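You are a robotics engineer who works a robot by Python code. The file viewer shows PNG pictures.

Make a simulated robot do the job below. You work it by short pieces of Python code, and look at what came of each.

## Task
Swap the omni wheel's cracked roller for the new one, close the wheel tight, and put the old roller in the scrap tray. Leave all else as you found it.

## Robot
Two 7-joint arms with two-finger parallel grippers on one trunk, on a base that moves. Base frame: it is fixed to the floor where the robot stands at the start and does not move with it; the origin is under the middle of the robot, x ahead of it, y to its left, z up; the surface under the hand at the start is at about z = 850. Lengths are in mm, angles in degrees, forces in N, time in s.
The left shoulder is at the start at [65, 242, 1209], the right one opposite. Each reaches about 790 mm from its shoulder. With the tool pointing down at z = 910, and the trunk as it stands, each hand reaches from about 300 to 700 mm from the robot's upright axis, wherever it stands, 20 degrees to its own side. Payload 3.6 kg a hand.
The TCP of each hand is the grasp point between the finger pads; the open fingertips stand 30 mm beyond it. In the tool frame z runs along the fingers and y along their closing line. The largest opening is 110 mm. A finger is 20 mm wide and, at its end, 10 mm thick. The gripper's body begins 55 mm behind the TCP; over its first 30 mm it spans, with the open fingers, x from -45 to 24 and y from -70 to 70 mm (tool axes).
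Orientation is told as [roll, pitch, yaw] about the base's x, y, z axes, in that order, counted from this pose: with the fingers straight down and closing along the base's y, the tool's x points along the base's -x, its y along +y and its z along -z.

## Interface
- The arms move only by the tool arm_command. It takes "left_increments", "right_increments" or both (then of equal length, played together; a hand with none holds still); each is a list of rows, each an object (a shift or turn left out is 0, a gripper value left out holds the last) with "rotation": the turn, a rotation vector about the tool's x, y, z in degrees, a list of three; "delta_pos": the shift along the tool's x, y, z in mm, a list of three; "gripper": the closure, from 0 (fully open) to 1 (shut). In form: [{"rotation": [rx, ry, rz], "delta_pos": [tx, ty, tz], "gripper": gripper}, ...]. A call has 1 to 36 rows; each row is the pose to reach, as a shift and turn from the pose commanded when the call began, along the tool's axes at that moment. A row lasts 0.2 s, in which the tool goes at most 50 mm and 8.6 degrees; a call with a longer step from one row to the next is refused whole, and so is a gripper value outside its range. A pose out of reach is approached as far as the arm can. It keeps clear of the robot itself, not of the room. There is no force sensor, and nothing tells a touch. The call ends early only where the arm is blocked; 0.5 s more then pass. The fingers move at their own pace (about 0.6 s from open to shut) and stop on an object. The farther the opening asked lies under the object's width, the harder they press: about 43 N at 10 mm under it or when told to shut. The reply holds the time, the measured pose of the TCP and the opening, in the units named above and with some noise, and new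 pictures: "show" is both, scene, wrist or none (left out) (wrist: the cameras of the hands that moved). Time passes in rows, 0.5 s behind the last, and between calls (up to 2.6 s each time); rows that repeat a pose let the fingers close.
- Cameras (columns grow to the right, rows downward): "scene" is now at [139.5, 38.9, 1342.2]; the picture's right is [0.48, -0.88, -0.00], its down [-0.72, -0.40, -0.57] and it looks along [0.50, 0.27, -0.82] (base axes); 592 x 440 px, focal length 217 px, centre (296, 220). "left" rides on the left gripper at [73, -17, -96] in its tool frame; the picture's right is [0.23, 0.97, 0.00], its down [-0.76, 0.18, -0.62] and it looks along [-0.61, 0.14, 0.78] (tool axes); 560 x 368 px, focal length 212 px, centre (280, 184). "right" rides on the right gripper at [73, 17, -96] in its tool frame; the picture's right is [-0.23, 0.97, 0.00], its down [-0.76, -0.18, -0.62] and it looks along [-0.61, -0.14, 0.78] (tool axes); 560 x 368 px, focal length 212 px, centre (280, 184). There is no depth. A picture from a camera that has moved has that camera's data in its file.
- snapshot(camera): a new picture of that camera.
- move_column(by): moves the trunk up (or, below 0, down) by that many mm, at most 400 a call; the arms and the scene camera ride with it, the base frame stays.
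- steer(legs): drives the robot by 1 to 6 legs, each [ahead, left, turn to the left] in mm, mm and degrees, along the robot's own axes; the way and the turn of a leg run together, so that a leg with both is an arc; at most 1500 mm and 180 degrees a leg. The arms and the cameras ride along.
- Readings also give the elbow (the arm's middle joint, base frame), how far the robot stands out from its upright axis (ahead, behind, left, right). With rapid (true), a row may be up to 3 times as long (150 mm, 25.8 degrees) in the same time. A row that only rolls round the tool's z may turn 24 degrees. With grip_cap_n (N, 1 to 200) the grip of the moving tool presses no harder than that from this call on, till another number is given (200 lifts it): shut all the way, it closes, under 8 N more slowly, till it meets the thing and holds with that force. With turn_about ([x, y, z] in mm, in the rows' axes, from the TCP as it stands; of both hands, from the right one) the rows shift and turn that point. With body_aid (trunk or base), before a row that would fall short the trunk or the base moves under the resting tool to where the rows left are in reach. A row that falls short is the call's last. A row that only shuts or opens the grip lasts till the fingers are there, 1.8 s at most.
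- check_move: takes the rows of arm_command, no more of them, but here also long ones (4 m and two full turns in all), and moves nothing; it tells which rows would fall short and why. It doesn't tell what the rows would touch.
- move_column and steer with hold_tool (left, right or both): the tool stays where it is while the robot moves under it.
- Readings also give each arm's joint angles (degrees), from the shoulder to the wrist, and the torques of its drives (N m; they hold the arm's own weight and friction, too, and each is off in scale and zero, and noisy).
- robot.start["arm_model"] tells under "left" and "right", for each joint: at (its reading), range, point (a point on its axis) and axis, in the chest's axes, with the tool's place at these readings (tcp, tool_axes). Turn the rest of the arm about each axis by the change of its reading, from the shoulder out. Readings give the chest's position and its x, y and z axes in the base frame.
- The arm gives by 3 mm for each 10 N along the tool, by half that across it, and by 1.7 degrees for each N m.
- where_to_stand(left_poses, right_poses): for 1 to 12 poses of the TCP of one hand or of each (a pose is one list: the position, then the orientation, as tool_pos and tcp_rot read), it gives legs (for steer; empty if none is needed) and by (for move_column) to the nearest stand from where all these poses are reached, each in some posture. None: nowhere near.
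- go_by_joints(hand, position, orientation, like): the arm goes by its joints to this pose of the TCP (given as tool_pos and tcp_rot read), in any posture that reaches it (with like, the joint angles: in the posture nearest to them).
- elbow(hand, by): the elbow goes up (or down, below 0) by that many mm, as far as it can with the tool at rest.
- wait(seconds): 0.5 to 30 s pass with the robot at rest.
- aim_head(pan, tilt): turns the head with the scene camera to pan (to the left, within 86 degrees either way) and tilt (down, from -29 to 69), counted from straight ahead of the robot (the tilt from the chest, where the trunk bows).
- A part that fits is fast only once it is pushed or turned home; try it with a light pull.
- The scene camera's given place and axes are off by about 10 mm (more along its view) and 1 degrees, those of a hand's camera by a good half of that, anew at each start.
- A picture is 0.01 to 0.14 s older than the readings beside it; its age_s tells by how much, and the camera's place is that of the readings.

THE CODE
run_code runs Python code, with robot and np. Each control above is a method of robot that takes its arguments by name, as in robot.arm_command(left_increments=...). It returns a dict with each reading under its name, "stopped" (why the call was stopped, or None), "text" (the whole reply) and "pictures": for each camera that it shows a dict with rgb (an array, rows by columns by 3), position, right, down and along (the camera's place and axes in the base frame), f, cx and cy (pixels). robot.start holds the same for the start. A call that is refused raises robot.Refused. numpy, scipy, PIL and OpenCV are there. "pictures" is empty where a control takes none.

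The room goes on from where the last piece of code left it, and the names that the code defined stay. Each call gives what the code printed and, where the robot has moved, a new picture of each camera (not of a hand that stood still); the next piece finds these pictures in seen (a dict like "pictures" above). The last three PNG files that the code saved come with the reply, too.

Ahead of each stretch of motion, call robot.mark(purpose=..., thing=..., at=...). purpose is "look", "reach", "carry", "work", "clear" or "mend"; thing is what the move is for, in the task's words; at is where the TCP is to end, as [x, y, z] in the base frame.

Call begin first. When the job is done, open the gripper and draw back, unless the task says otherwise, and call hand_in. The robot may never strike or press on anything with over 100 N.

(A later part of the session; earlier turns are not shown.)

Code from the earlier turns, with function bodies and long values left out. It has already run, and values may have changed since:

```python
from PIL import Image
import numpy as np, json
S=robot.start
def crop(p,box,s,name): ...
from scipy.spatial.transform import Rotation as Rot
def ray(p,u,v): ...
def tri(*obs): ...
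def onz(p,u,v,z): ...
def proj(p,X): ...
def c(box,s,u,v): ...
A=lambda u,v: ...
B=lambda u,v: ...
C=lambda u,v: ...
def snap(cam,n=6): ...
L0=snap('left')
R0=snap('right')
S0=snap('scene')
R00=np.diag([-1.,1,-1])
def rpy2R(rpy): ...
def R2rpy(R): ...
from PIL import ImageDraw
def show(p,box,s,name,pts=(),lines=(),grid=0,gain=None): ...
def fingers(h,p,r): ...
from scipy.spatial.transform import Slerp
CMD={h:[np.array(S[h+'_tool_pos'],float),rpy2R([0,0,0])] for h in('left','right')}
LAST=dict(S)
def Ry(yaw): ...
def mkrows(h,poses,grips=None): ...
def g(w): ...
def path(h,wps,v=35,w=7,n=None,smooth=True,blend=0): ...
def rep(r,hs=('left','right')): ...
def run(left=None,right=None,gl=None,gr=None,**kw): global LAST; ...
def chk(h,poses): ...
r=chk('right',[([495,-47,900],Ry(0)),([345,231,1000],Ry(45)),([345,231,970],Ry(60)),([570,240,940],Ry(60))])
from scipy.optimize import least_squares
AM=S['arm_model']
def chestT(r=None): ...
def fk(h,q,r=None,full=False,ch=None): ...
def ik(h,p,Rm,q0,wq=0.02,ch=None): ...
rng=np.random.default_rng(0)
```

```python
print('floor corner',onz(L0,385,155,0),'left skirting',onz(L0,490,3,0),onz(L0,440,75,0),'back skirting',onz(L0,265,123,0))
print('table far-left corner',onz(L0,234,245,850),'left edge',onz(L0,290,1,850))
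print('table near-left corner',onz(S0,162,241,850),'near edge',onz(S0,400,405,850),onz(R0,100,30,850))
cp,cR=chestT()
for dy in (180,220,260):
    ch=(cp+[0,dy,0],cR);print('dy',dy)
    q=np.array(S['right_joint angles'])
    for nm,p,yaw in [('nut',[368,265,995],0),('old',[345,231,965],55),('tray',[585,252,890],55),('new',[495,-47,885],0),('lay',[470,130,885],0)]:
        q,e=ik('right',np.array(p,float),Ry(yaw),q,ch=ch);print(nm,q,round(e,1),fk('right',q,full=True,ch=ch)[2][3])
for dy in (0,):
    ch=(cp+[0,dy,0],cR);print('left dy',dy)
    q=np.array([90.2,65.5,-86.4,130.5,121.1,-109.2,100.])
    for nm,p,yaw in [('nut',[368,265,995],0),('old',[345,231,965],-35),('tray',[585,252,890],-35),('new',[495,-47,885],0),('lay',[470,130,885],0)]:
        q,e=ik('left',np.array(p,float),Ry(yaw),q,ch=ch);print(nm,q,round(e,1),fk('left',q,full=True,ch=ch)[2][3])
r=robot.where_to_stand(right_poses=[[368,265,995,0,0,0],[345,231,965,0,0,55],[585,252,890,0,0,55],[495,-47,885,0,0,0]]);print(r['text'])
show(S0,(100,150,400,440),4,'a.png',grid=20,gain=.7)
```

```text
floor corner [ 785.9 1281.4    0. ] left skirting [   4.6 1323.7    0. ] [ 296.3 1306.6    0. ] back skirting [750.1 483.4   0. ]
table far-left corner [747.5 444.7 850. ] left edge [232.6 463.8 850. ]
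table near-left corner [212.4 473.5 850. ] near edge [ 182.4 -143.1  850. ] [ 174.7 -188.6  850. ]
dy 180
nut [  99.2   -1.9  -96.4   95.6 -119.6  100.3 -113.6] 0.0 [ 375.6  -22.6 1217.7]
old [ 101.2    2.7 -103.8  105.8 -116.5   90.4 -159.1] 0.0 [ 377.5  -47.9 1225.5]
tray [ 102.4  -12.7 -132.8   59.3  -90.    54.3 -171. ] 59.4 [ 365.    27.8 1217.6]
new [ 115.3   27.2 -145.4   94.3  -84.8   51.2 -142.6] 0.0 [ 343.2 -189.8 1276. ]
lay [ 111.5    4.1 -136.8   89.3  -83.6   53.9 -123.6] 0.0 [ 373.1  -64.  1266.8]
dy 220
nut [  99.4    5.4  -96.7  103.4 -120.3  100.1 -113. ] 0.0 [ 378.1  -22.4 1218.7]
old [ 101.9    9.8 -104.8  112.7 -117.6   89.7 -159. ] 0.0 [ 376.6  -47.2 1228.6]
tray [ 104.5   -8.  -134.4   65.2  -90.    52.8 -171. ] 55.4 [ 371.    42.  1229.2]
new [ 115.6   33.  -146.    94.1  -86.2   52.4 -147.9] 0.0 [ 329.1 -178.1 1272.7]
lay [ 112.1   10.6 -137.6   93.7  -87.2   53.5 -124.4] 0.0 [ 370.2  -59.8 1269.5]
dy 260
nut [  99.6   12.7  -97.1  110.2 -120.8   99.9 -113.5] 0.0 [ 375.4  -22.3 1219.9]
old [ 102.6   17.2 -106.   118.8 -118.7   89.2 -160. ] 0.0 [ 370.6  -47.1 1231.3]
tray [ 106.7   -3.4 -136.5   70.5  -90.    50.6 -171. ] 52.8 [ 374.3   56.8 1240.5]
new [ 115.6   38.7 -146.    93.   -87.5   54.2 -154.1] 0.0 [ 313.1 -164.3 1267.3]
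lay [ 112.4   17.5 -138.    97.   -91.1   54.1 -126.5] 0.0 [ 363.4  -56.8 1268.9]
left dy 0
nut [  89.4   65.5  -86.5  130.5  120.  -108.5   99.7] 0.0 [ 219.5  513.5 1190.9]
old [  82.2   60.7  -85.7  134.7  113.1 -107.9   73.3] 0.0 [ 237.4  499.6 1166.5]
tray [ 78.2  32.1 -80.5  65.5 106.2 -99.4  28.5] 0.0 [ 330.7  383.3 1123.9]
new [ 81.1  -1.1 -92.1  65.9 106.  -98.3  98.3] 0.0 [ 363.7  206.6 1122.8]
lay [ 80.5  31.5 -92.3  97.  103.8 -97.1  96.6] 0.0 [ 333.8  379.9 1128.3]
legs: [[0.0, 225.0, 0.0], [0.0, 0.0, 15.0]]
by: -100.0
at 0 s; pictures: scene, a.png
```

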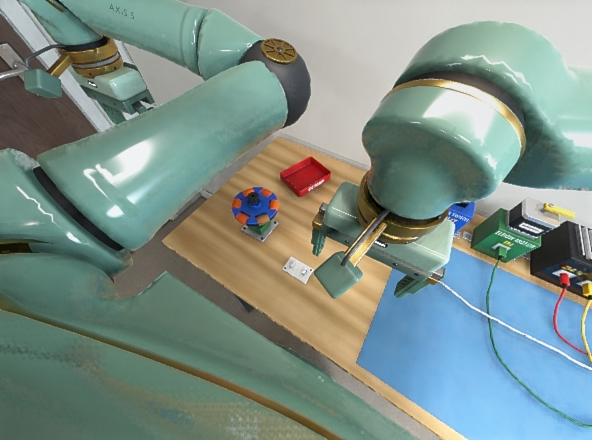

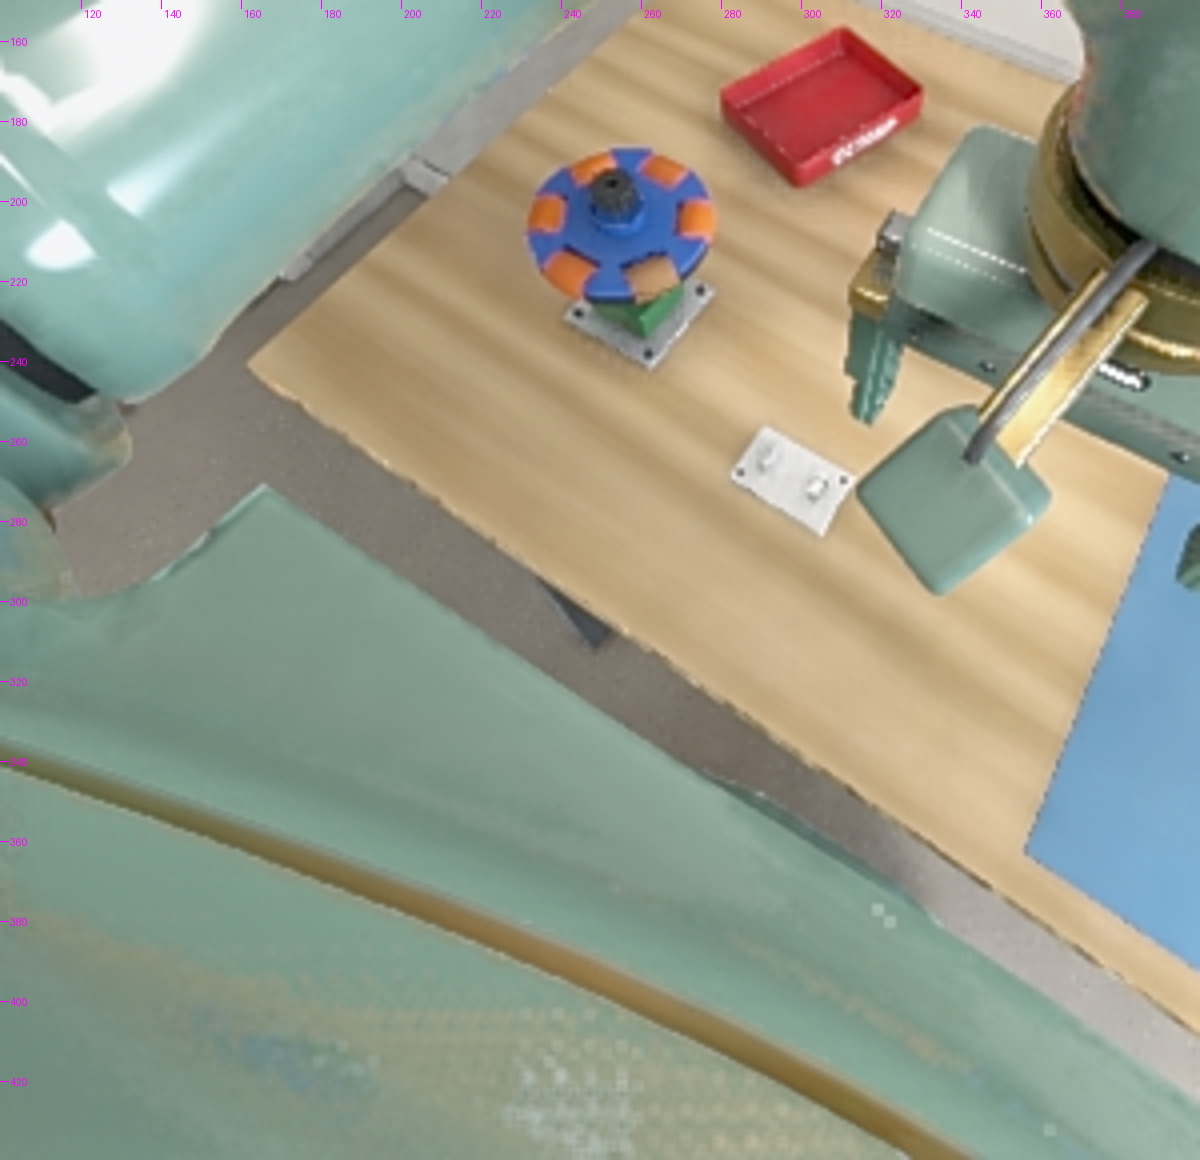

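```python
q0=np.array(S['left_joint angles'])
for tgt,yaw,like in [([375,320,1100],-90,[95,65,-90,135,120,-105,10]),([375,320,1100],-160,[95,65,-90,135,120,-105,-60]),([375,320,1100],60,[95,65,-90,135,-130,110,-90]),([375,320,1100],-160,[60,65,-40,135,120,-135,-60])]:
    q,e=ik('left',np.array(tgt,float),Ry(yaw),np.array(like,float));print(q,e)
    for t in np.linspace(0,1,9):
        P,RR,pts=fk('left',q0+(q-q0)*t,full=True);print('   ',P,RR[:,2]*10,pts[3])
```

```text
[ 109.5   72.5  -87.6  125.   144.1 -123.4    6.4] 0.007939642327325618
    [ 319.4  471.1 1101.2] [ -0.  -0. -10.] [ 375.1  197.6 1214.3]
    [ 340.3  559.7 1241.1] [ 4.   4.9 -7.8] [ 377.3  251.4 1232.3]
    [ 329.4  572.1 1412.6] [ 5.8  7.7 -2.5] [ 370.1  302.  1247.9]
    [ 327.2  496.  1548.2] [6.8 7.  2.4] [ 355.1  349.1 1259.6]
    [ 366.5  376.9 1592.6] [8.1 4.  4.2] [ 333.6  392.9 1266.4]
    [ 436.6  284.5 1529.6] [9.7 1.4 2. ] [ 305.9  433.6 1267.7]
    [ 486.6  259.6 1387.6] [ 9.5  0.6 -3. ] [ 271.9  471.  1263.2]
    [ 467.4  287.9 1224.5] [ 6.1  0.9 -7.9] [ 231.1  503.9 1253. ]
    [ 375.  320. 1100.] [  0.  -0. -10.] [ 183.4  530.5 1237.5]
[ 109.5   72.5  -87.6  125.   144.1 -123.4  -63.6] 0.007941378951476131
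    [ 319.4  471.1 1101.2] [ -0.  -0. -10.] [ 375.1  197.6 1214.3]
    [ 340.3  559.7 1241.1] [ 4.   4.9 -7.8] [ 377.3  251.4 1232.3]
    [ 329.3  572.1 1412.6] [ 5.8  7.7 -2.5] [ 370.1  302.  1247.9]
    [ 327.1  496.  1548.3] [6.8 7.  2.4] [ 355.1  349.1 1259.6]
    [ 366.4  376.9 1592.7] [8.1 4.  4.2] [ 333.6  392.9 1266.4]
    [ 436.5  284.5 1529.7] [9.7 1.4 2. ] [ 305.9  433.6 1267.7]
    [ 486.5  259.6 1387.7] [ 9.5  0.6 -3. ] [ 271.8  471.  1263.2]
    [ 467.4  287.9 1224.6] [ 6.1  0.9 -7.9] [ 231.   503.9 1253. ]
    [ 375.  320. 1100.] [  0.  -0. -10.] [ 183.3  530.5 1237.5]
[ 108.    72.5  -85.9  125.  -122.3  124.2 -109.8] 0.006204001541736179
    [ 319.4  471.1 1101.2] [ -0.  -0. -10.] [ 375.1  197.6 1214.3]
    [ 262.3  597.1 1247.7] [-0.1  6.8 -7.3] [ 377.4  251.5 1231.2]
    [ 151.3  604.3 1444.1] [-3.6  9.3 -0.8] [ 370.3  302.2 1245.8]
    [  76.8  462.1 1608.5] [-6.5  5.   5.7] [ 355.5  349.4 1256.7]
    [ 115.3  249.2 1663.8] [-5.2 -2.9  8. ] [ 334.1  393.3 1263. ]
    [ 255.3   97.2 1585.9] [ 0.1 -8.6  5. ] [ 306.4  434.  1264. ]
    [ 400.3   87.4 1415.6] [ 5.  -8.6 -1.5] [ 272.4  471.3 1259.6]
    [ 448.6  194.1 1230.5] [ 5.1 -4.1 -7.6] [ 231.6  504.1 1249.9]
    [ 375.  320. 1100.] [  0.  -0. -10.] [ 183.8  530.6 1235.3]
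[  79.5   68.9  -52.9  125.   152.9 -142.9  -48.6] 0.017101797248598463
    [ 319.4  471.1 1101.2] [ -0.  -0. -10.] [ 375.1  197.6 1214.3]
    [ 343.2  554.1 1195.8] [ 3.5  4.  -8.5] [ 378.1  250.2 1210. ]
    [ 352.5  587.1 1323. ] [ 5.6  6.8 -4.7] [ 372.6  300.6 1205.1]
    [ 369.8  551.5 1436.9] [ 7.1  7.  -0.8] [ 359.4  348.1 1199.9]
    [ 409.8  466.5 1489.3] [8.6 5.  1.1] [ 339.4  391.9 1194.7]
    [ 461.   375.7 1454.7] [ 9.7  2.4 -0.2] [ 313.   432.  1190.1]
    [ 489.2  318.4 1345.7] [ 9.1  0.7 -4.1] [ 280.5  467.8 1186.7]
    [ 462.   306.  1208.8] [ 5.7  0.3 -8.2] [ 242.1  498.9 1185.2]
    [ 375.  320. 1100.] [  0.  -0. -10.] [ 198.   524.4 1186.5]
at 0 s; pictures: none, as the robot has not moved
```

```python
robot.mark(purpose='reach',thing='thumb nut of the omni wheel',at=[368,265,995])
try:
    r=robot.go_by_joints(hand='left',position=[372,300,1095],orientation=[0,0,-70],like=[100,70,-85,128,135,-118,28])
    print(r['text']);LAST=r
    CMD['left']=[np.array([372,300,1095.]),Ry(-70)]
    VIEWS=[('left',L0,S),('right',R0,S)]
    L1=snap('left');VIEWS.append(('left',L1,r))
    show(L1,(0,0,560,368),3,'a.png',grid=20)
except robot.Refused as e: print('refused',e)
```

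```text
refused it found no way there; nothing moved
at 0 s; pictures: scene
```

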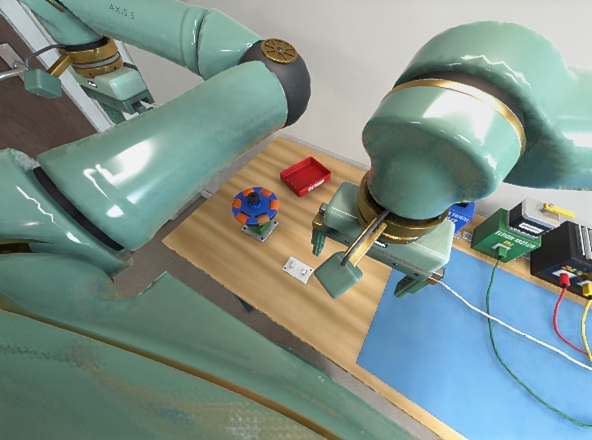

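```python
q0=np.array(S['left_joint angles'])
def dev(q0,q1,h='left'):
    Ps=np.array([fk(h,q0+(q1-q0)*t)[0] for t in np.linspace(0,1,15)])
    a,b=Ps[0],Ps[-1];u=(b-a);t=np.clip((Ps-a)@u/(u@u),0,1)
    return np.linalg.norm(Ps-a-t[:,None]*u,axis=1).max(),Ps[:,2].min()-min(a[2],b[2])
for tgt in ([372,300,1095],[380,280,1060],[420,330,1060],[450,400,1060],[400,350,1150]):
    print(tgt)
    out=[]
    for j3 in (-90,-70,-55,-45,-35,-25,40,60,80,100):
      for j5,j6 in((130,-130),(-130,130),(-50,-130),(50,130)):
        like=np.array([70,50 if j3<0 else 0,j3,125,j5,j6,0.])
        rg=np.array(AM['left']['range'])
        def f(q):
            P,RR=fk('left',q);return np.r_[P-tgt,RR[:2,2]*200,(RR[2,2]+1)*100,(q[2]-j3)*.3,(q[6]-q0[6])*.01]
        s=least_squares(f,like,bounds=(rg[:,0]+1,rg[:,1]-1),max_nfev=60)
        if np.linalg.norm(s.fun[:6])<1.5: out.append((dev(q0,s.x),s.x,R2rpy(fk('left',s.x)[1])))
    out.sort(key=lambda a:a[0][0])
    for o in out[:5]: print('  ',np.array(o[0]),o[1],o[2])
```

```text
[372, 300, 1095]
   [352.5   0. ] [  68.9   62.1  -40.4  127.   163.  -158.4  -63.1] [  0.2   0.3 167.6]
   [354.4   0. ] [  69.4   62.2  -41.   126.9  163.  -158.2  -60.6] [  0.1   0.1 170.3]
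   [369.2   0. ] [  72.6   63.6  -45.   126.9  158.7 -152.4  -59. ] [  0.    0.  177.1]
   [403.7   0. ] [  80.7   66.4  -55.   126.9  151.9 -141.6  -59. ] [   0.    -0.  -173.7]
   [449.3   0. ] [  93.4   69.   -70.   126.8  146.5 -130.9  -59. ] [   0.    -0.  -165.3]
[380, 280, 1060]
   [330.8   0. ] [  60.7   56.   -37.5  127.3  159.4 -163.   -62.8] [  0.1   0.1 162.7]
   [331.8   0. ] [  61.    56.   -37.9  127.2  159.5 -163.   -59.9] [  0.    0.  165.5]
   [360.9   0. ] [  66.4   59.2  -45.   127.2  149.4 -149.3  -59. ] [  0.    0.  178.2]
   [396.3   0. ] [  74.5   62.5  -55.   127.2  142.8 -137.8  -59. ] [   0.   -0. -173.]
   [442.5   0. ] [  87.1   65.4  -70.   127.2  137.7 -126.2  -59. ] [   0.   -0. -165.]
[420, 330, 1060]
   [316.2   0. ] [  59.4   57.7  -34.1  116.1  154.5 -163.   -61.6] [  0.1   0.1 178.5]
   [319.3   0. ] [  60.    58.   -35.   116.   153.7 -161.8  -59. ] [   0.    -0.  -177.9]
   [357.4   0. ] [  67.1   62.2  -45.   116.   143.4 -145.7  -59. ] [   0.    -0.  -164.8]
   [390.6   0. ] [  74.7   65.1  -55.   116.   139.  -136.2  -59. ] [   0.   -0. -158.]
   [436.8   0. ] [  86.9   67.6  -70.   116.   135.5 -126.1  -59. ] [   0.    -0.  -151.3]
[450, 400, 1060]
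   [15.9  0. ] [  81.9  -22.    63.7  103.1  -19.3 -148.4  -48.5] [ -0.2  -0.1 -33.3]
   [17.6  0. ] [  79.   -20.8   60.   103.3  -10.2 -156.1  -59. ] [  0.   -0.  -51.1]
   [18.7  0. ] [  77.1  -19.9   57.5  103.4   -2.1 -163.   -59.8] [  0.1   0.1 -58.7]
   [295.   0.] [ 81.9 -22.   63.6 103.1  39.6 148.5 -48.3] [ -0.1  -0.2 -92. ]
   [295.6   0. ] [  57.5   59.7  -29.1  103.4  148.9 -163.   -60.2] [   0.1    0.  -163.3]
[400, 350, 1150]
   [384.7   0. ] [  94.1   68.8  -61.   114.4  163.  -151.1  -58.6] [   0.1    0.1 -168.9]
   [407.4   0. ] [ 101.6   69.8  -70.   114.3  159.3 -144.6  -59. ] [   0.    -0.  -163.4]
   [455.9   0. ] [ 118.4   70.8  -90.   114.3  153.9 -133.1  -59. ] [   0.    -0.  -153.5]
   [552.   0.] [  85.7   66.7  -50.5  114.5 -155.   163.   -60.6] [  0.    0.3 144.5]
   [553.1   0. ] [  86.3   66.7  -51.1  114.3 -154.9  163.   -59.6] [  0.    0.1 145.5]
at 0 s; pictures: none, as the robot has not moved
```

```python
robot.mark(purpose='reach',thing='thumb nut of the omni wheel',at=[368,265,995])
done=False
for pos,yaw,like in [([380,290,1075],-150,[66,59,-45,127,149,-149,-30]),([380,290,1075],-100,[66,59,-45,127,149,-149,20]),([380,290,1075],-150,None),([420,320,1070],-150,None),([380,290,1075],-70,None),([380,290,1075],0,None)]:
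    try:
        kw={} if like is None else {'like':like}
        r=robot.go_by_joints(hand='left',position=pos,orientation=[0,0,yaw],**kw)
        print(pos,yaw,r['text']);LAST=r
        CMD['left']=[np.array(pos,float),Ry(yaw)];done=True
        break
    except robot.Refused as e: print(pos,yaw,'refused',e)
VIEWS=[('left',L0,S),('right',R0,S)]
if done:
    L1=snap('left');VIEWS.append(('left',L1,r))
    show(L1,(0,0,560,368),3,'a.png',grid=20)
```

```text
[380, 290, 1075] -150 time: 5.9
left_tool_pos: [379.4, 289.9, 1074.0]
left_tcp_rot: [0.1, 0.0, -150.0]
left_grip_width: 110.1
left_joint angles: [76.3, 63.9, -54.3, 126.5, 146.3, -139.6, -36.2]
left_joint torques: [7.3, 2.11, 6.21, 0.67, -0.07, 0.01, -0.05]
left_elbow: [218.0, 510.8, 1172.7]
right_tool_pos: [285.6, 14.9, 1079.1]
right_tcp_rot: [0.0, 0.0, 0.0]
right_grip_width: 109.9
right_joint angles: [106.8, 8.9, -85.9, 121.9, -113.9, 109.0, -101.6]
right_joint torques: [11.49, 0.48, 5.5, -1.78, -0.04, 0.1, 0.1]
right_elbow: [372.6, -260.6, 1261.8]
trunk travel left (down, up): [-325.0, 438.0]
robot x, y, heading: [2.3, -0.2, 0.1]
stands out: [460.0, 270.0, 585.0, 325.0]
chest position: [44.8, -0.1, 1213.0]
chest axes: [[0.9922, 0.0, -0.125], [0.0, 1.0, -0.0001], [0.125, 0.0001, 0.9922]]
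head pan, tilt: [28.8, 55.4]
at 6 s; pictures: scene, left, a.png
```

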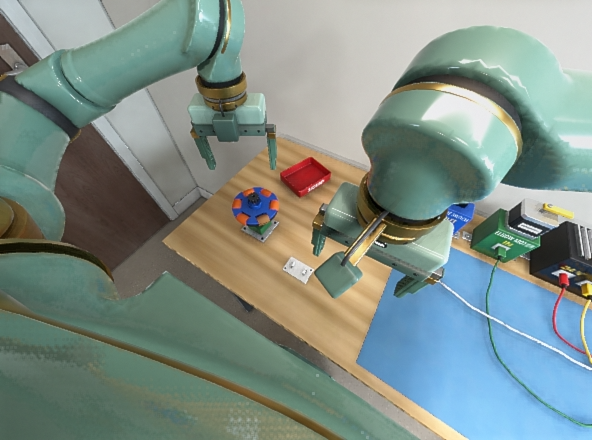

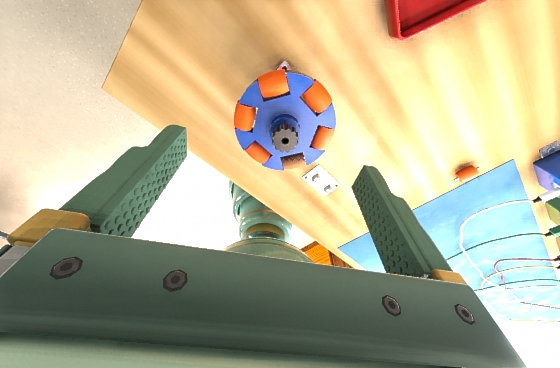

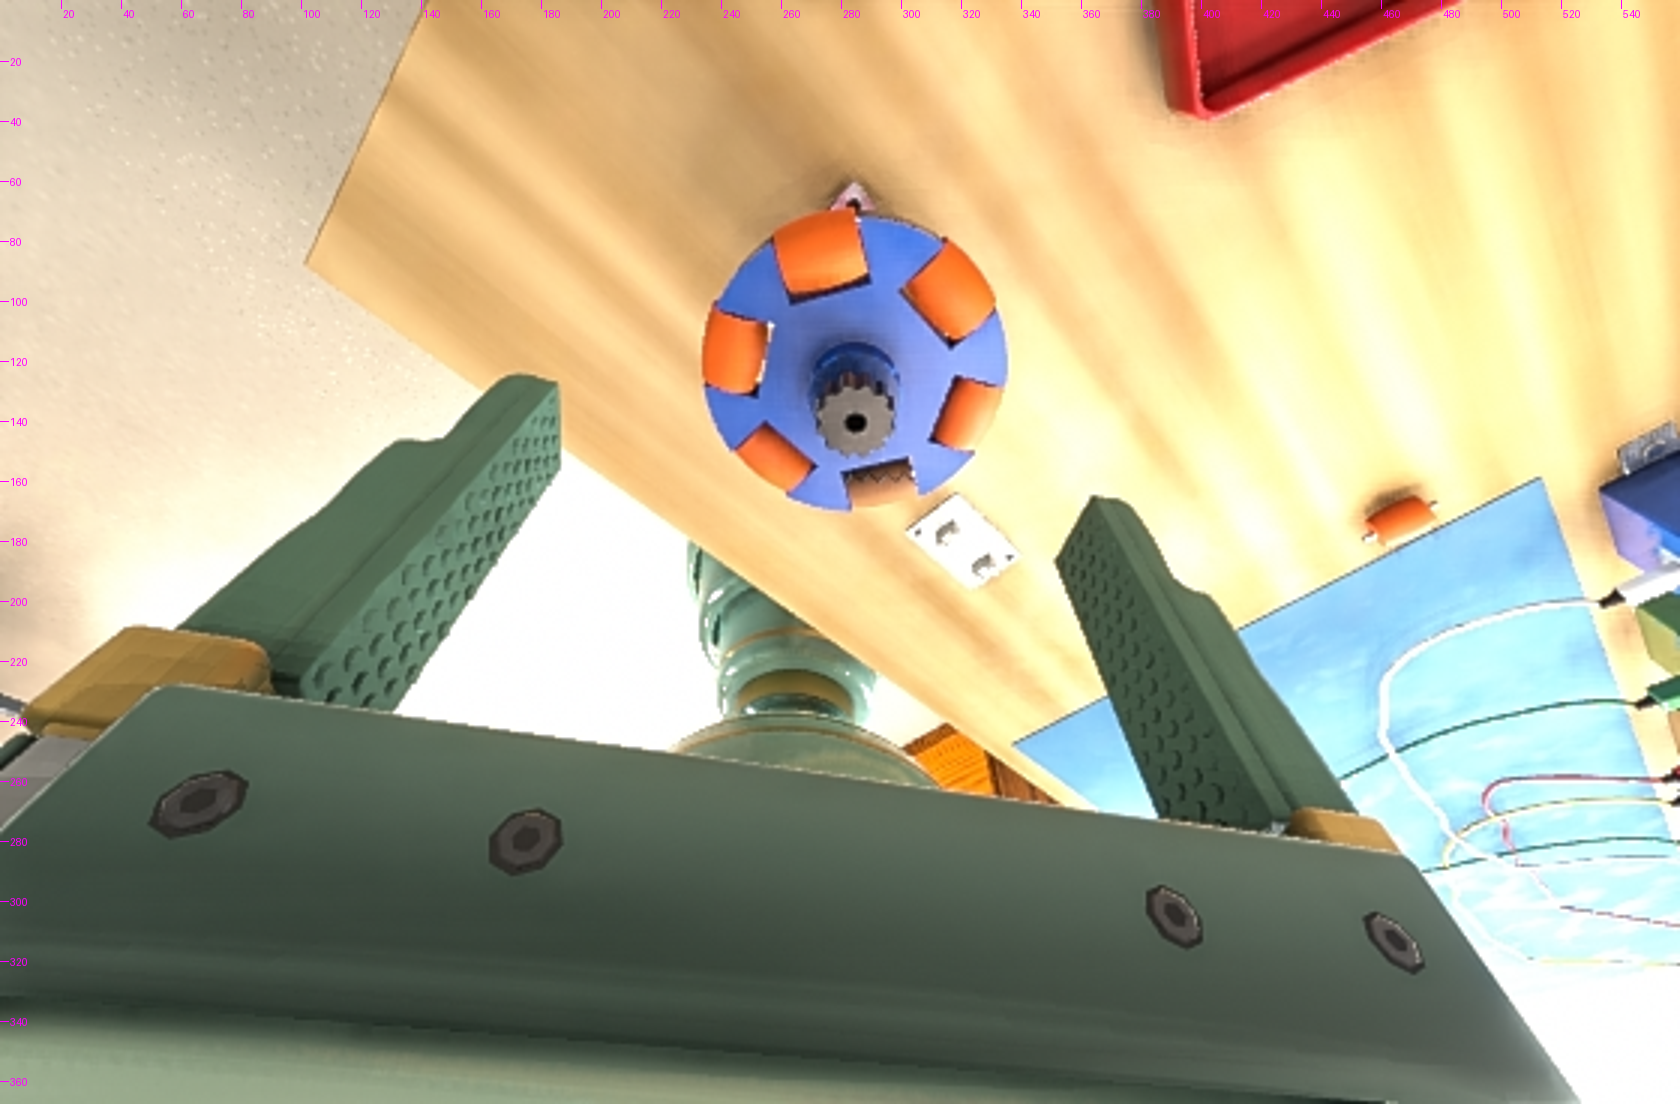

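```python
show(L1,(225,55,345,200),8,'a.png',grid=10)
show(L0,(25,35,175,155),8,'b.png',grid=10)
show(S0,(220,175,320,290),10,'c.png',grid=10)
print(tri((L0,71.6,111.5),(L1,284.7,140.3)))
```

```text
(array([368.7, 271.4, 984.6]), [0.9, 0.9])
at 6 s; pictures: a.png, b.png, c.png
```

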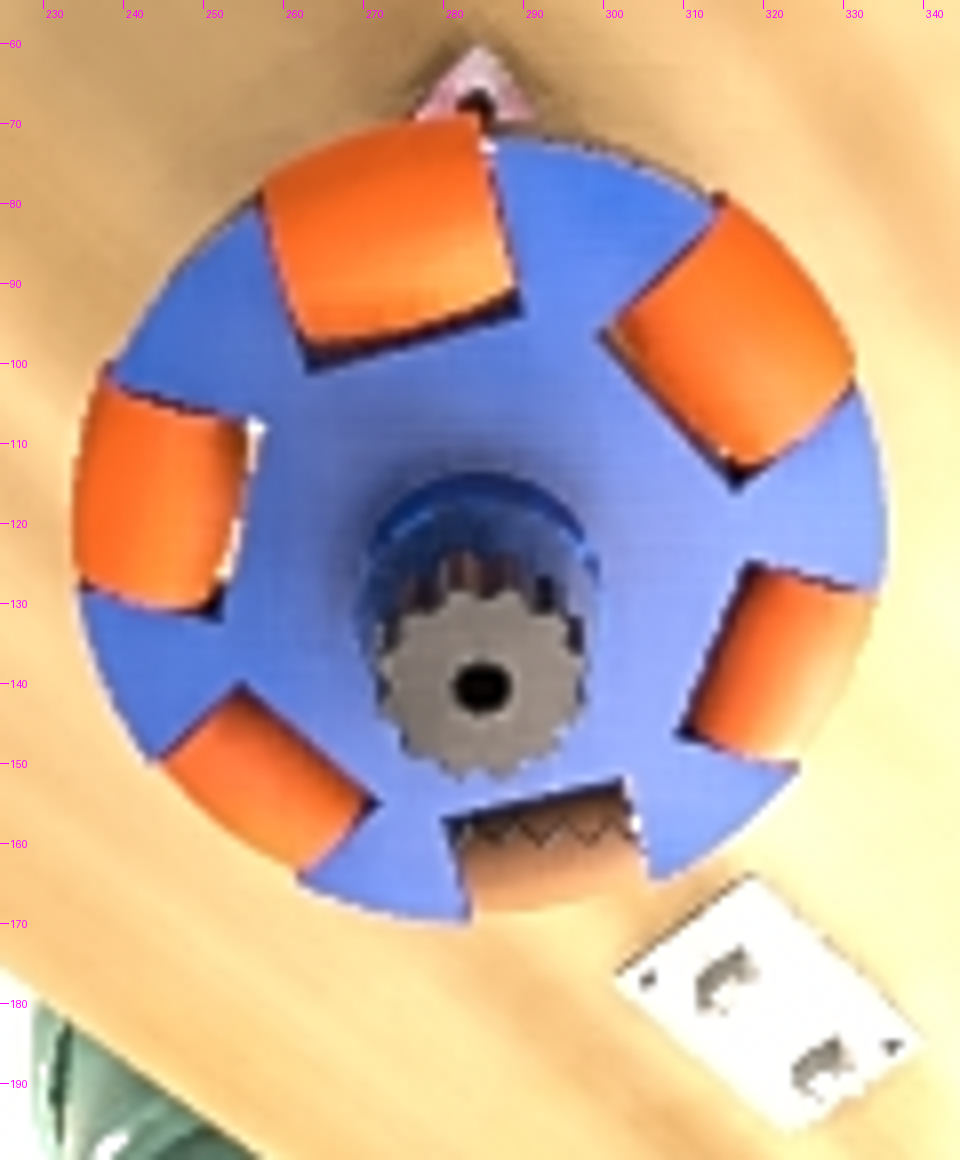

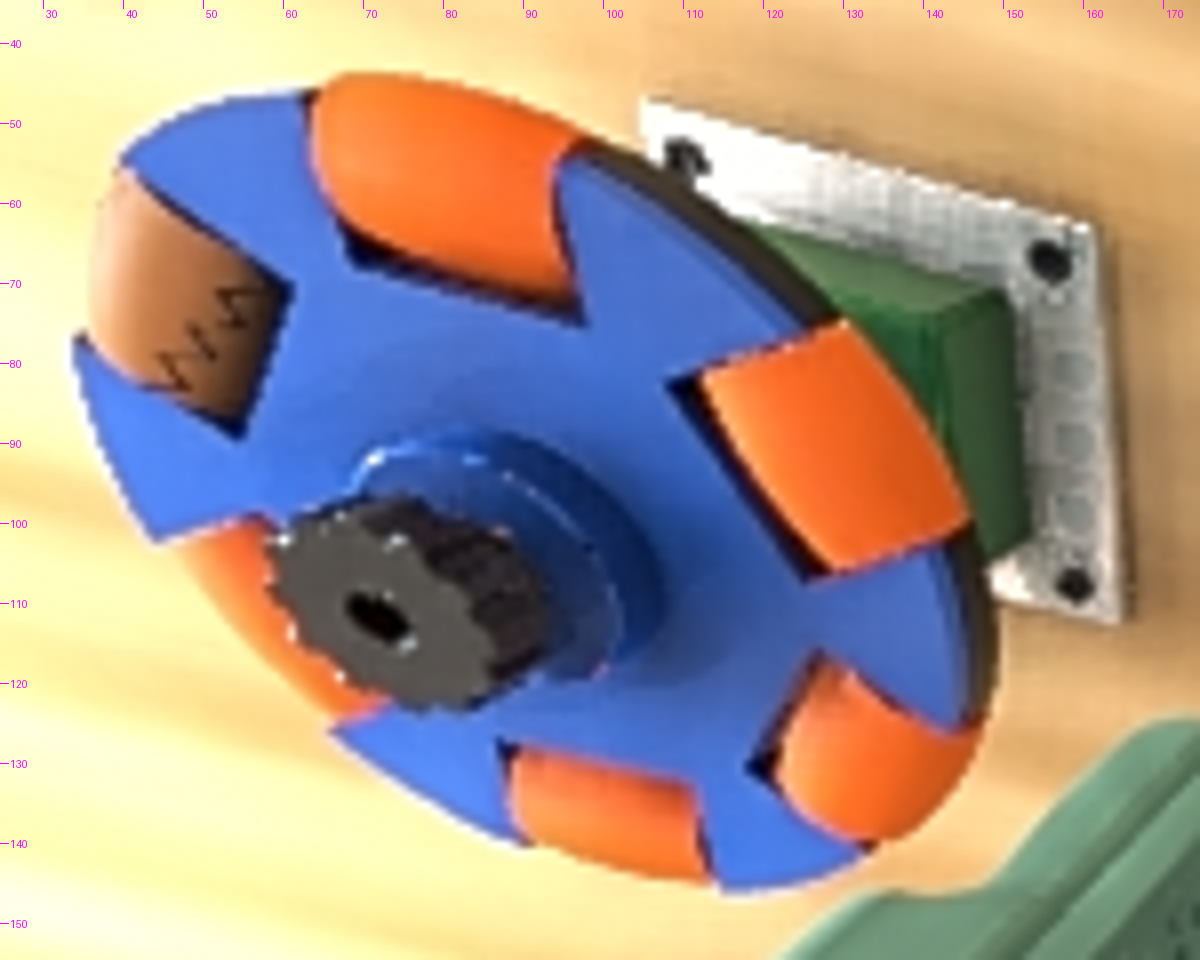

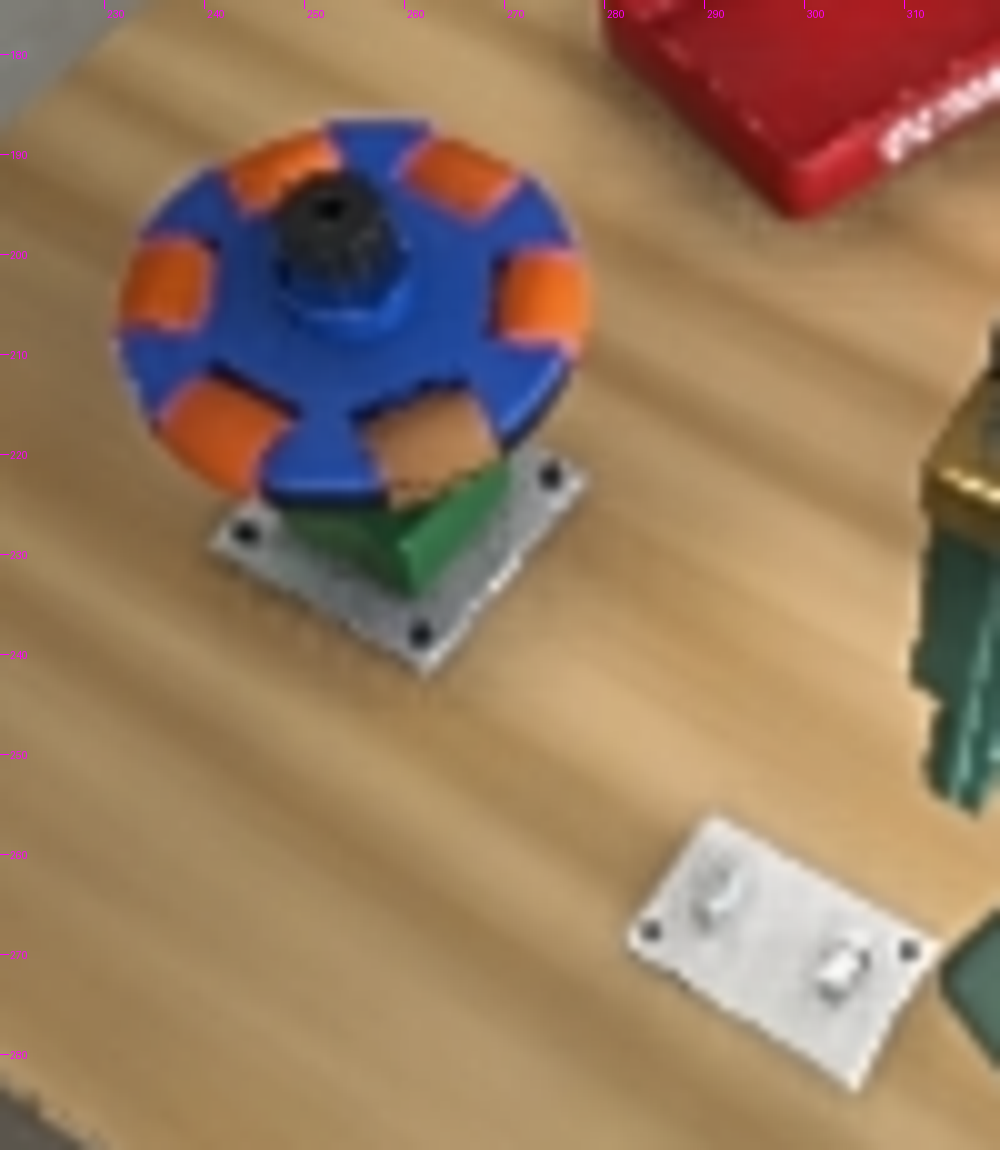

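```python
def cc(box,s,d): return {k:c(box,s,*v) for k,v in d.items()}
OBS=[]
OBS.append(('left',L1,cc((225,55),8,{'i0+':(625,778),'i0-':(443,820),'o0+':(650,883),'o0-':(469,922),'i1-':(677,737),'i1+':(745,561),'o1-':(799,763),'i2-':(736,495),'i2+':(598,336),'o2+':(715,203),'o2-':(853,390),'i3-':(523,314),'i3+':(307,376),'i4-':(267,420),'i4+':(221,620),'i5-':(241,682),'i5+':(383,803),'o5-':(152,768),'o5+':(297,882),'nut':(483,688),'w1':(648,979),'w2':(893,1046),'sFL':(478,105)})))
OBS.append(('left',L0,cc((25,35),8,{'i0-':(294,287),'i0+':(243,440),'o0-':(119,160),'o0+':(72,340),'o1-':(155,545),'o1+':(329,734),'i2-':(497,737),'o2+':(722,890),'i3-':(745,768),'i3+':(818,648),'i4-':(807,584),'i4+':(665,382),'i5-':(586,326),'i5+':(350,266),'nut':(380,617),'sNR':(685,158),'sNL':(1050,260),'sFL':(1074,584)})))
OBS.append(('right',R0,{**cc((420,55),9,{'i0-':(757,437),'i0+':(550,647),'i1-':(524,712),'i1+':(568,853),'i5+':(850,387),'i4-':(1176,540),'nut':(1062,728),'sNR':(215,254),'sNL':(620,178),'sFR':(121,606)}),**cc((320,50),14,{'w1':(790,274),'w2':(234,678)})}))
OBS.append(('scene',S0,cc((220,175),10,{'nut':(331,208),'sNL':(246,532),'sNR':(421,635),'sFR':(550,476),'w1':(651,931),'w2':(909,950)})))
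OBS[0][2].update(cc((0,0),3,{'tabNL':(304,263),'matFL':(1541,477),'matNL':(1012,743)}))
OBS[2][2].update(cc((0,0),3,{'matNL':(604,90),'matFL':(798,664)}))
OBS[3][2].update(cc((100,150),4,{'tabNL':(247,364),'matNL':(1025,851)}))
# nominal camera in tool frame
def camtool(p,r,h):
    Rm=rpy2R(r[h+'_tcp_rot']);t=np.array(r[h+'_tool_pos'])
    return Rm.T@(p['position']-t),Rm.T@np.stack([p['right'],p['down'],p['along']],1)
for h,p,r in VIEWS: print(h,np.round(camtool(p,r,h)[0],2).tolist(),np.round(camtool(p,r,h)[1].T,4).tolist())
NOM={h:camtool(p,S,h) for h,p in(('left',L0),('right',R0))}
def corr(p,x):
    M=np.stack([p['right'],p['down'],p['along']],1)
    M2=M@Rot.from_rotvec(np.radians(x[3:6])).as_matrix()
    q=dict(p);q['position']=p['position']+M@x[:3];q['right'],q['down'],q['along']=M2.T;q['f']=p['f']*(1+x[6]/100)
    return q
def toolcam(h):
    t,M=NOM[h];return dict(position=t,right=M[:,0],down=M[:,1],along=M[:,2],f=212.5,cx=279.5,cy=183.5)
TOBS=[('left',cc((0,0),3,{'g1':(199,804),'g2':(526,842),'g3':(1174,916),'g4':(1394,942),'f-+':(558,383),'f--':(561,466),'f++':(1092,496),'f+-':(1056,562)})),
      ('right',cc((0,0),3,{'g1':(299,815),'g2':(489,789),'g3':(1034,710),'g4':(1301,670),'f-+':(579,466),'f--':(614,530),'f++':(1078,358),'f+-':(1078,440)}))]
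def wpt(k,W):
    if k=='nut': return np.array([W[0],W[1],W[7]])
    a=np.radians(W[3]+60*int(k[1]));s=1 if k[2]=='+' else -1
    rr=W[4] if k[0]=='i' else W[6]
    return np.array([W[0]+rr*np.cos(a)-s*W[5]*np.sin(a),W[1]+rr*np.sin(a)+s*W[5]*np.cos(a),W[2]])
def tpt(k,G):
    if k[0]=='g':
        y={'1':-G[2],'2':-G[3],'3':G[3],'4':G[2]}[k[1]];return np.array([G[0],y,G[1]])
    return np.array([G[4]*(1 if k[2]=='+' else -1),G[6]*(1 if k[1]=='+' else -1),G[5]])
isw=lambda k:k=='nut' or (k[0] in'io' and k[1].isdigit())
def BA(verbose=True):
    global CAL,W,G,PT
    names=sorted({k for _,_,d in OBS for k in d if not isw(k)})
    names=[n for n in names if sum(n in d for _,_,d in OBS)>=2]
    X0=[tri(*[(p,)+tuple(d[n]) for _,p,d in OBS if n in d])[0] for n in names]
    x0=np.r_[np.zeros(21),[368,268,955,-124,32,14,50,980],[24,-65,45,25,10,30,55],np.ravel(X0),np.zeros(6*len(OBS))]
    def un(x): return dict(left=x[:7],right=x[7:14],scene=x[14:21]),x[21:29],x[29:36],dict(zip(names,x[36:36+3*len(names)].reshape(-1,3))),x[36+3*len(names):].reshape(-1,6)
    def f(x,lab=False):
        C_,W,G,PT,E=un(x);res=[];ls=[]
        for i,(h,p,d) in enumerate(OBS):
            q=corr(corr(p,C_[h]),np.r_[E[i],0]);q['cx']=p['cx']-.5;q['cy']=p['cy']-.5
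            for k,uv in d.items():
                if not isw(k) and k not in PT: continue
                res+=list((proj(q,wpt(k,W) if isw(k) else PT[k])-uv)/.35);ls.append((i,k))
        for h,d in TOBS:
            q=corr(toolcam(h),C_[h])
            for k,uv in d.items(): res+=list((proj(q,tpt(k,G))-uv)/(.35 if k[0]=='g' else .7));ls.append((h,k))
        if lab: return ls,np.array(res).reshape(-1,2)
        for h,s in(('left',1),('right',1),('scene',2)): res+=list(C_[h]/(np.array([4*s,4*s,4*s,.6*s,.6*s,.6*s,.3])))
        res+=list((E/np.array([.25,.25,.25,.06,.06,.06])).ravel())
        res+=[(G[4]-10)/1,(G[5]-30)/1.5,(G[6]-55)/.5]
        return np.array(res)
    s=least_squares(f,x0,loss='soft_l1',f_scale=2)
    CAL,W,G,PT,E=un(s.x)
    sd=np.sqrt(np.diag(np.linalg.inv(s.jac.T@s.jac)))
    if verbose:
        for h in CAL: print(h,np.round(CAL[h],2).tolist())
        print('W',np.round(W,2).tolist(),'sd',np.round(sd[21:29],2).tolist());print('G',G)
        for k in PT: print(k,PT[k])
        ls,rr=f(s.x,True);print('rms',np.sqrt((rr**2).mean()),[(l,np.round(e,1).tolist()) for l,e in zip(ls,rr) if np.abs(e).max()>2.2])
def cal(p,h):
    q=corr(p,CAL[h]);q['cx']=p['cx']-.5;q['cy']=p['cy']-.5;return q
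BA()
```

```text
left [72.8, -17.67, -94.97] [[0.2276, 0.9737, -0.0032], [-0.7619, 0.1761, -0.6233], [-0.6063, 0.1443, 0.782]]
right [74.3, 16.0, -94.8] [[-0.2286, 0.9735, -0.0008], [-0.7615, -0.1793, -0.6228], [-0.6065, -0.1417, 0.7823]]
left [73.13, -15.69, -95.53] [[0.2267, 0.974, 0.0002], [-0.7609, 0.1771, -0.6242], [-0.608, 0.1413, 0.7812]]
left [3.77, -2.91, 7.24, 0.45, -0.61, -0.17, -0.1]
right [4.52, 5.48, -0.44, 0.4, 0.11, 0.06, -0.12]
scene [5.97, 2.98, -2.38, 0.15, -0.19, -0.61, -0.05]
W [369.72, 270.2, 948.68, -122.33, 32.57, 13.64, 51.31, 977.1] sd [0.31, 0.32, 1.55, 0.13, 0.09, 0.07, 0.17, 1.56]
G [ 23.3 -64.7  46.5  25.5   9.5  29.6  56.3]
matFL [563.9 -78.6 851.5]
matNL [206.2 -62.8 851.9]
sFL [400.2 298.1 856.7]
sFR [399.1 242.  853.8]
sNL [342.1 300.2 857. ]
sNR [339.5 242.3 857.4]
tabNL [208.6 467.3 849.5]
w1 [300.5 150.2 855.5]
w2 [326.2  95.1 855.8]
rms 0.7755710992366921 [((0, 'o2+'), [0.3, 4.8]), ((0, 'i4-'), [-3.1, 1.7]), ((1, 'o1+'), [-0.8, -2.3])]
at 6 s; pictures: none, as the robot has not moved
```

```python
robot.mark(purpose='reach',thing='thumb nut of the omni wheel',at=[369.7,270.2,996])
ps=path('left',[([369.7,270.2,1022],Ry(-255))],w=8)
r=run(left=ps,gl=list(np.linspace(0,g(44),len(ps))))
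L2=snap('left');VIEWS.append(('left',L2,r))
print(camtool(L2,r,'left')[0])
q=cal(L2,'left')
keys=[a+str(k)+s for a in'io' for k in range(6) for s in'+-']+['nut']
show(L2,(0,0,560,368),3,'a.png',grid=20)
show(L2,(200,70,360,230),7,'b.png',grid=10,pts=[proj(q,wpt(k,W)) for k in keys])
```

```text
left pos [370.2, 270.8, 1023.3] rot [0.2, -0.1, 104.9] w 43.8 | cmd [ 369.7  270.2 1022. ] [  0.   0. 105.]
   q [60.9, 59.3, -46.7, 130.2, 138.1, -141.4, -137.2] tq [7.63, 2.82, 5.4, 1.73, -0.04, -0.11, 0.06] elb [219.5, 502.5, 1121.0]
t 9.3 stopped None chest [46.2, -0.6, 1210.2]
[ 72.9 -16.7 -92.8]
at 9 s; pictures: scene, left, a.png, b.png
```

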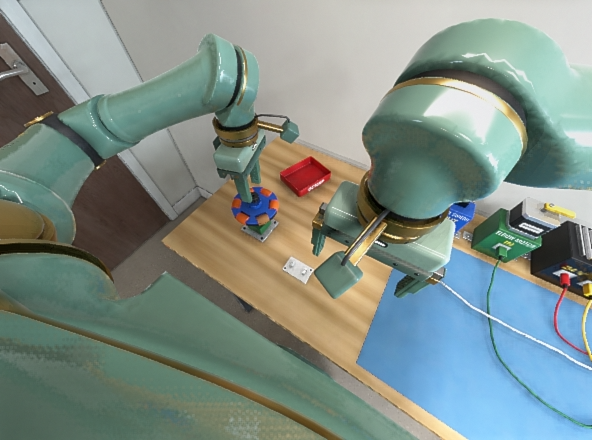

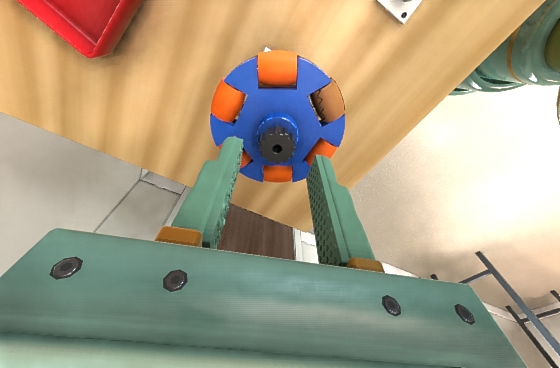

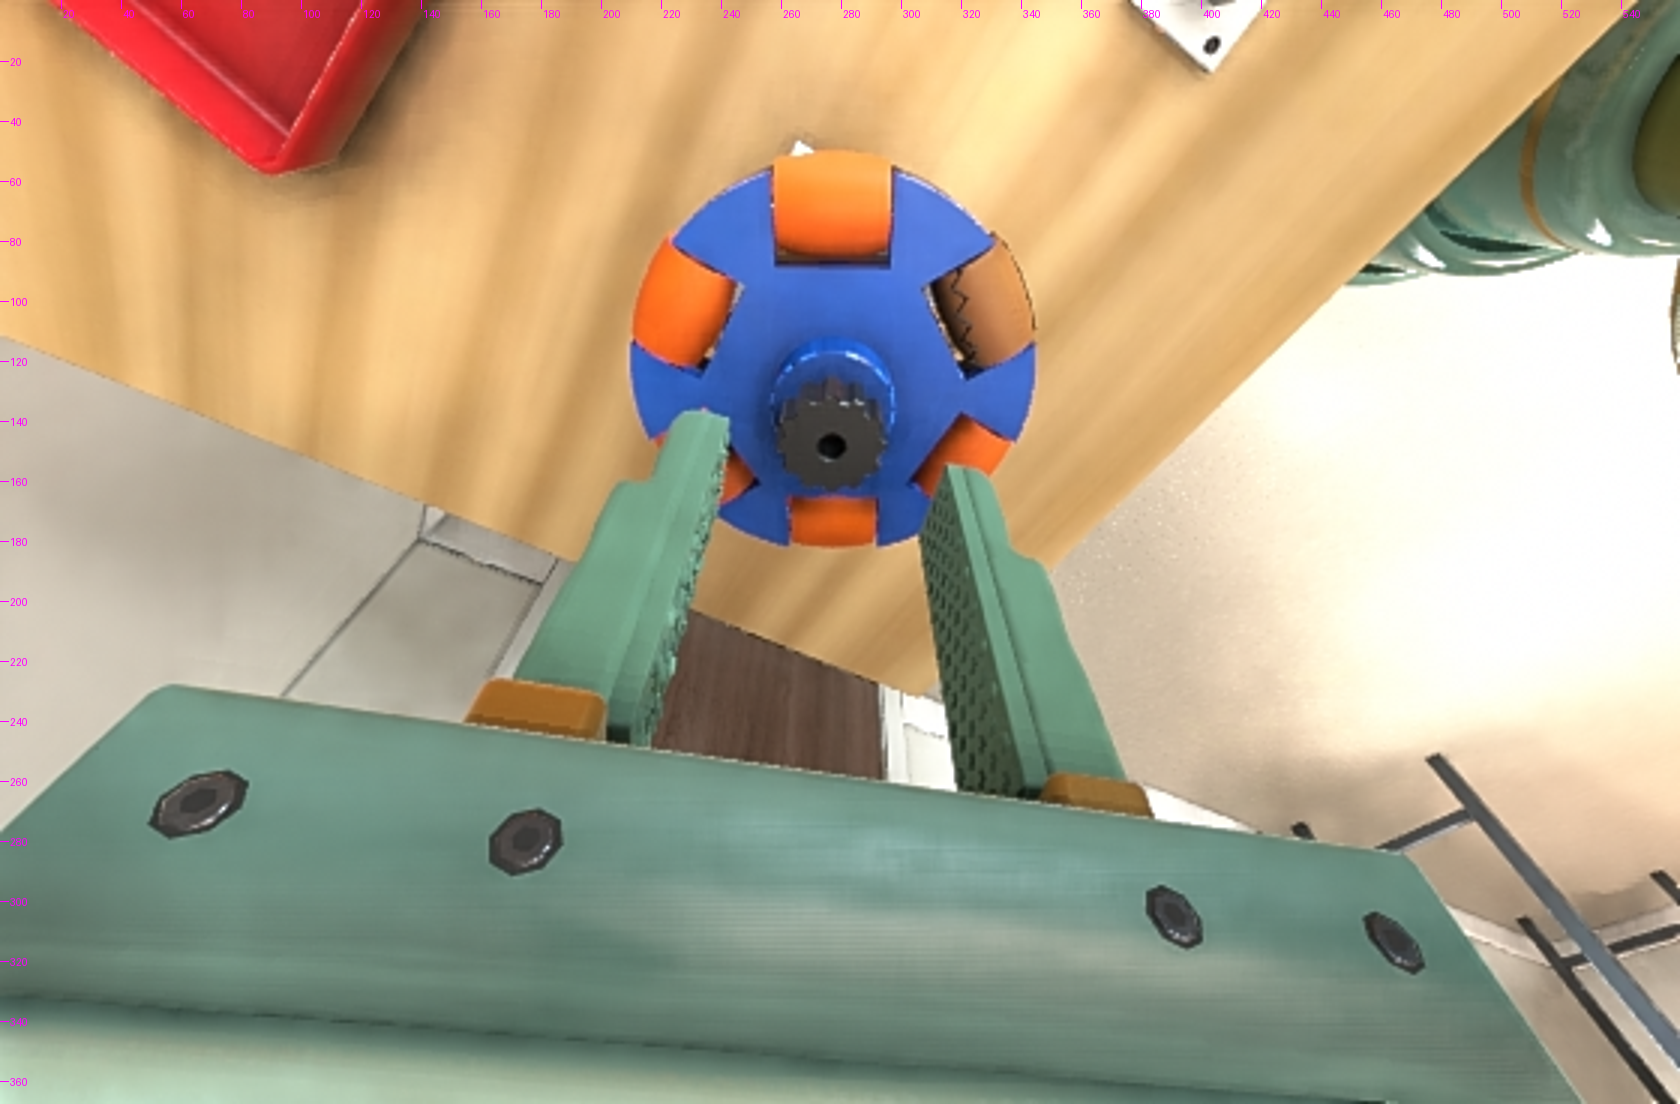

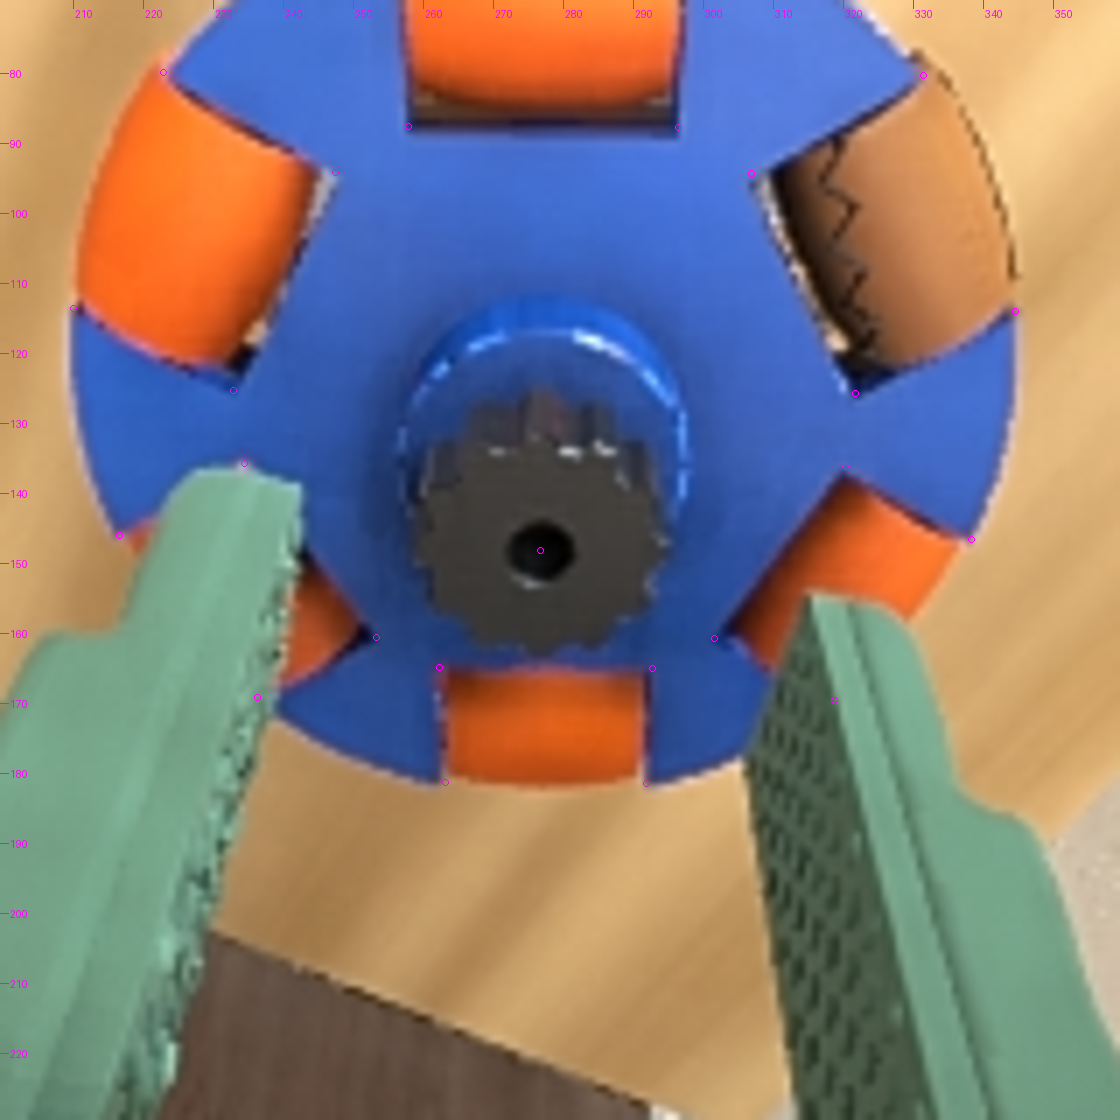

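```python
OBS.append(('left',L2,{**cc((200,70),7,{'i1+':(406,134),'i1-':(680,137),'i0+':(750,174),'i0-':(853,400),'i2-':(339,175),'i2+':(237,391),'o0+':(922,82),'o0-':(1013,311),'o2-':(168,76),'o2+':(76,305),'i5+':(843,470),'i5-':(722,638),'o5+':(970,541),'i3+':(372,637),'o4-':(443,786),'o4+':(647,786),'nut':(541,552)}),**cc((0,0),3,{'w1':(1212,45)})}))
TOBS.append(('left',{}))
for o in OBS[:1]: o[2].pop('o2+',None)
BA()
def circ(q,cx,cy,z,r,n=60): 
    a=np.linspace(0,2*np.pi,n);return proj(q,np.stack([cx+r*np.cos(a),cy+r*np.sin(a),np.full(n,z)],1))
def over(p,h,box,s,name,cs,**kw):
    q=cal(p,h);show(p,box,s,name,lines=[circ(q,*c_) for c_ in cs],grid=10,**kw)
cs=[(W[0],W[1],W[2],16),(W[0],W[1],W[2]+12,16),(W[0],W[1],W[7]-14,12.5),(W[0],W[1],W[7],12.5)]
over(L2,'left',(245,105,310,170),16,'a.png',cs,gain=.6)
over(L0,'left',(50,80,115,130),16,'b.png',cs,gain=.6)
over(R0,'right',(490,103,560,153),16,'c.png',cs,gain=.6)
```

```text
left [3.67, -2.82, 6.89, 0.5, -0.58, -0.17, -0.0]
right [4.67, 5.61, -0.82, 0.44, 0.06, 0.05, -0.06]
scene [5.71, 2.78, -2.85, 0.1, -0.17, -0.6, -0.05]
W [369.64, 270.29, 948.47, -122.4, 32.54, 13.62, 51.3, 976.91] sd [0.23, 0.23, 1.45, 0.11, 0.08, 0.06, 0.14, 1.46]
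G [ 23.1 -64.8  46.8  25.7   9.6  29.7  56.4]
matFL [564.2 -78.9 851. ]
matNL [205.9 -63.2 851. ]
sFL [400.2 298.3 856.3]
sFR [399.1 242.1 853.4]
sNL [342.  300.3 856.7]
sNR [339.4 242.4 857. ]
tabNL [208.4 467.7 849.2]
w1 [300.5 150.3 854.8]
w2 [326.1  95.1 855.3]
rms 0.7782091032725866 [((0, 'i4-'), [-2.8, 2.0]), ((1, 'o1+'), [-1.2, -2.5]), ((4, 'i1-'), [-0.8, -2.3]), ((4, 'i5-'), [-3.3, 0.9])]
at 9 s; pictures: a.png, b.png, c.png
```

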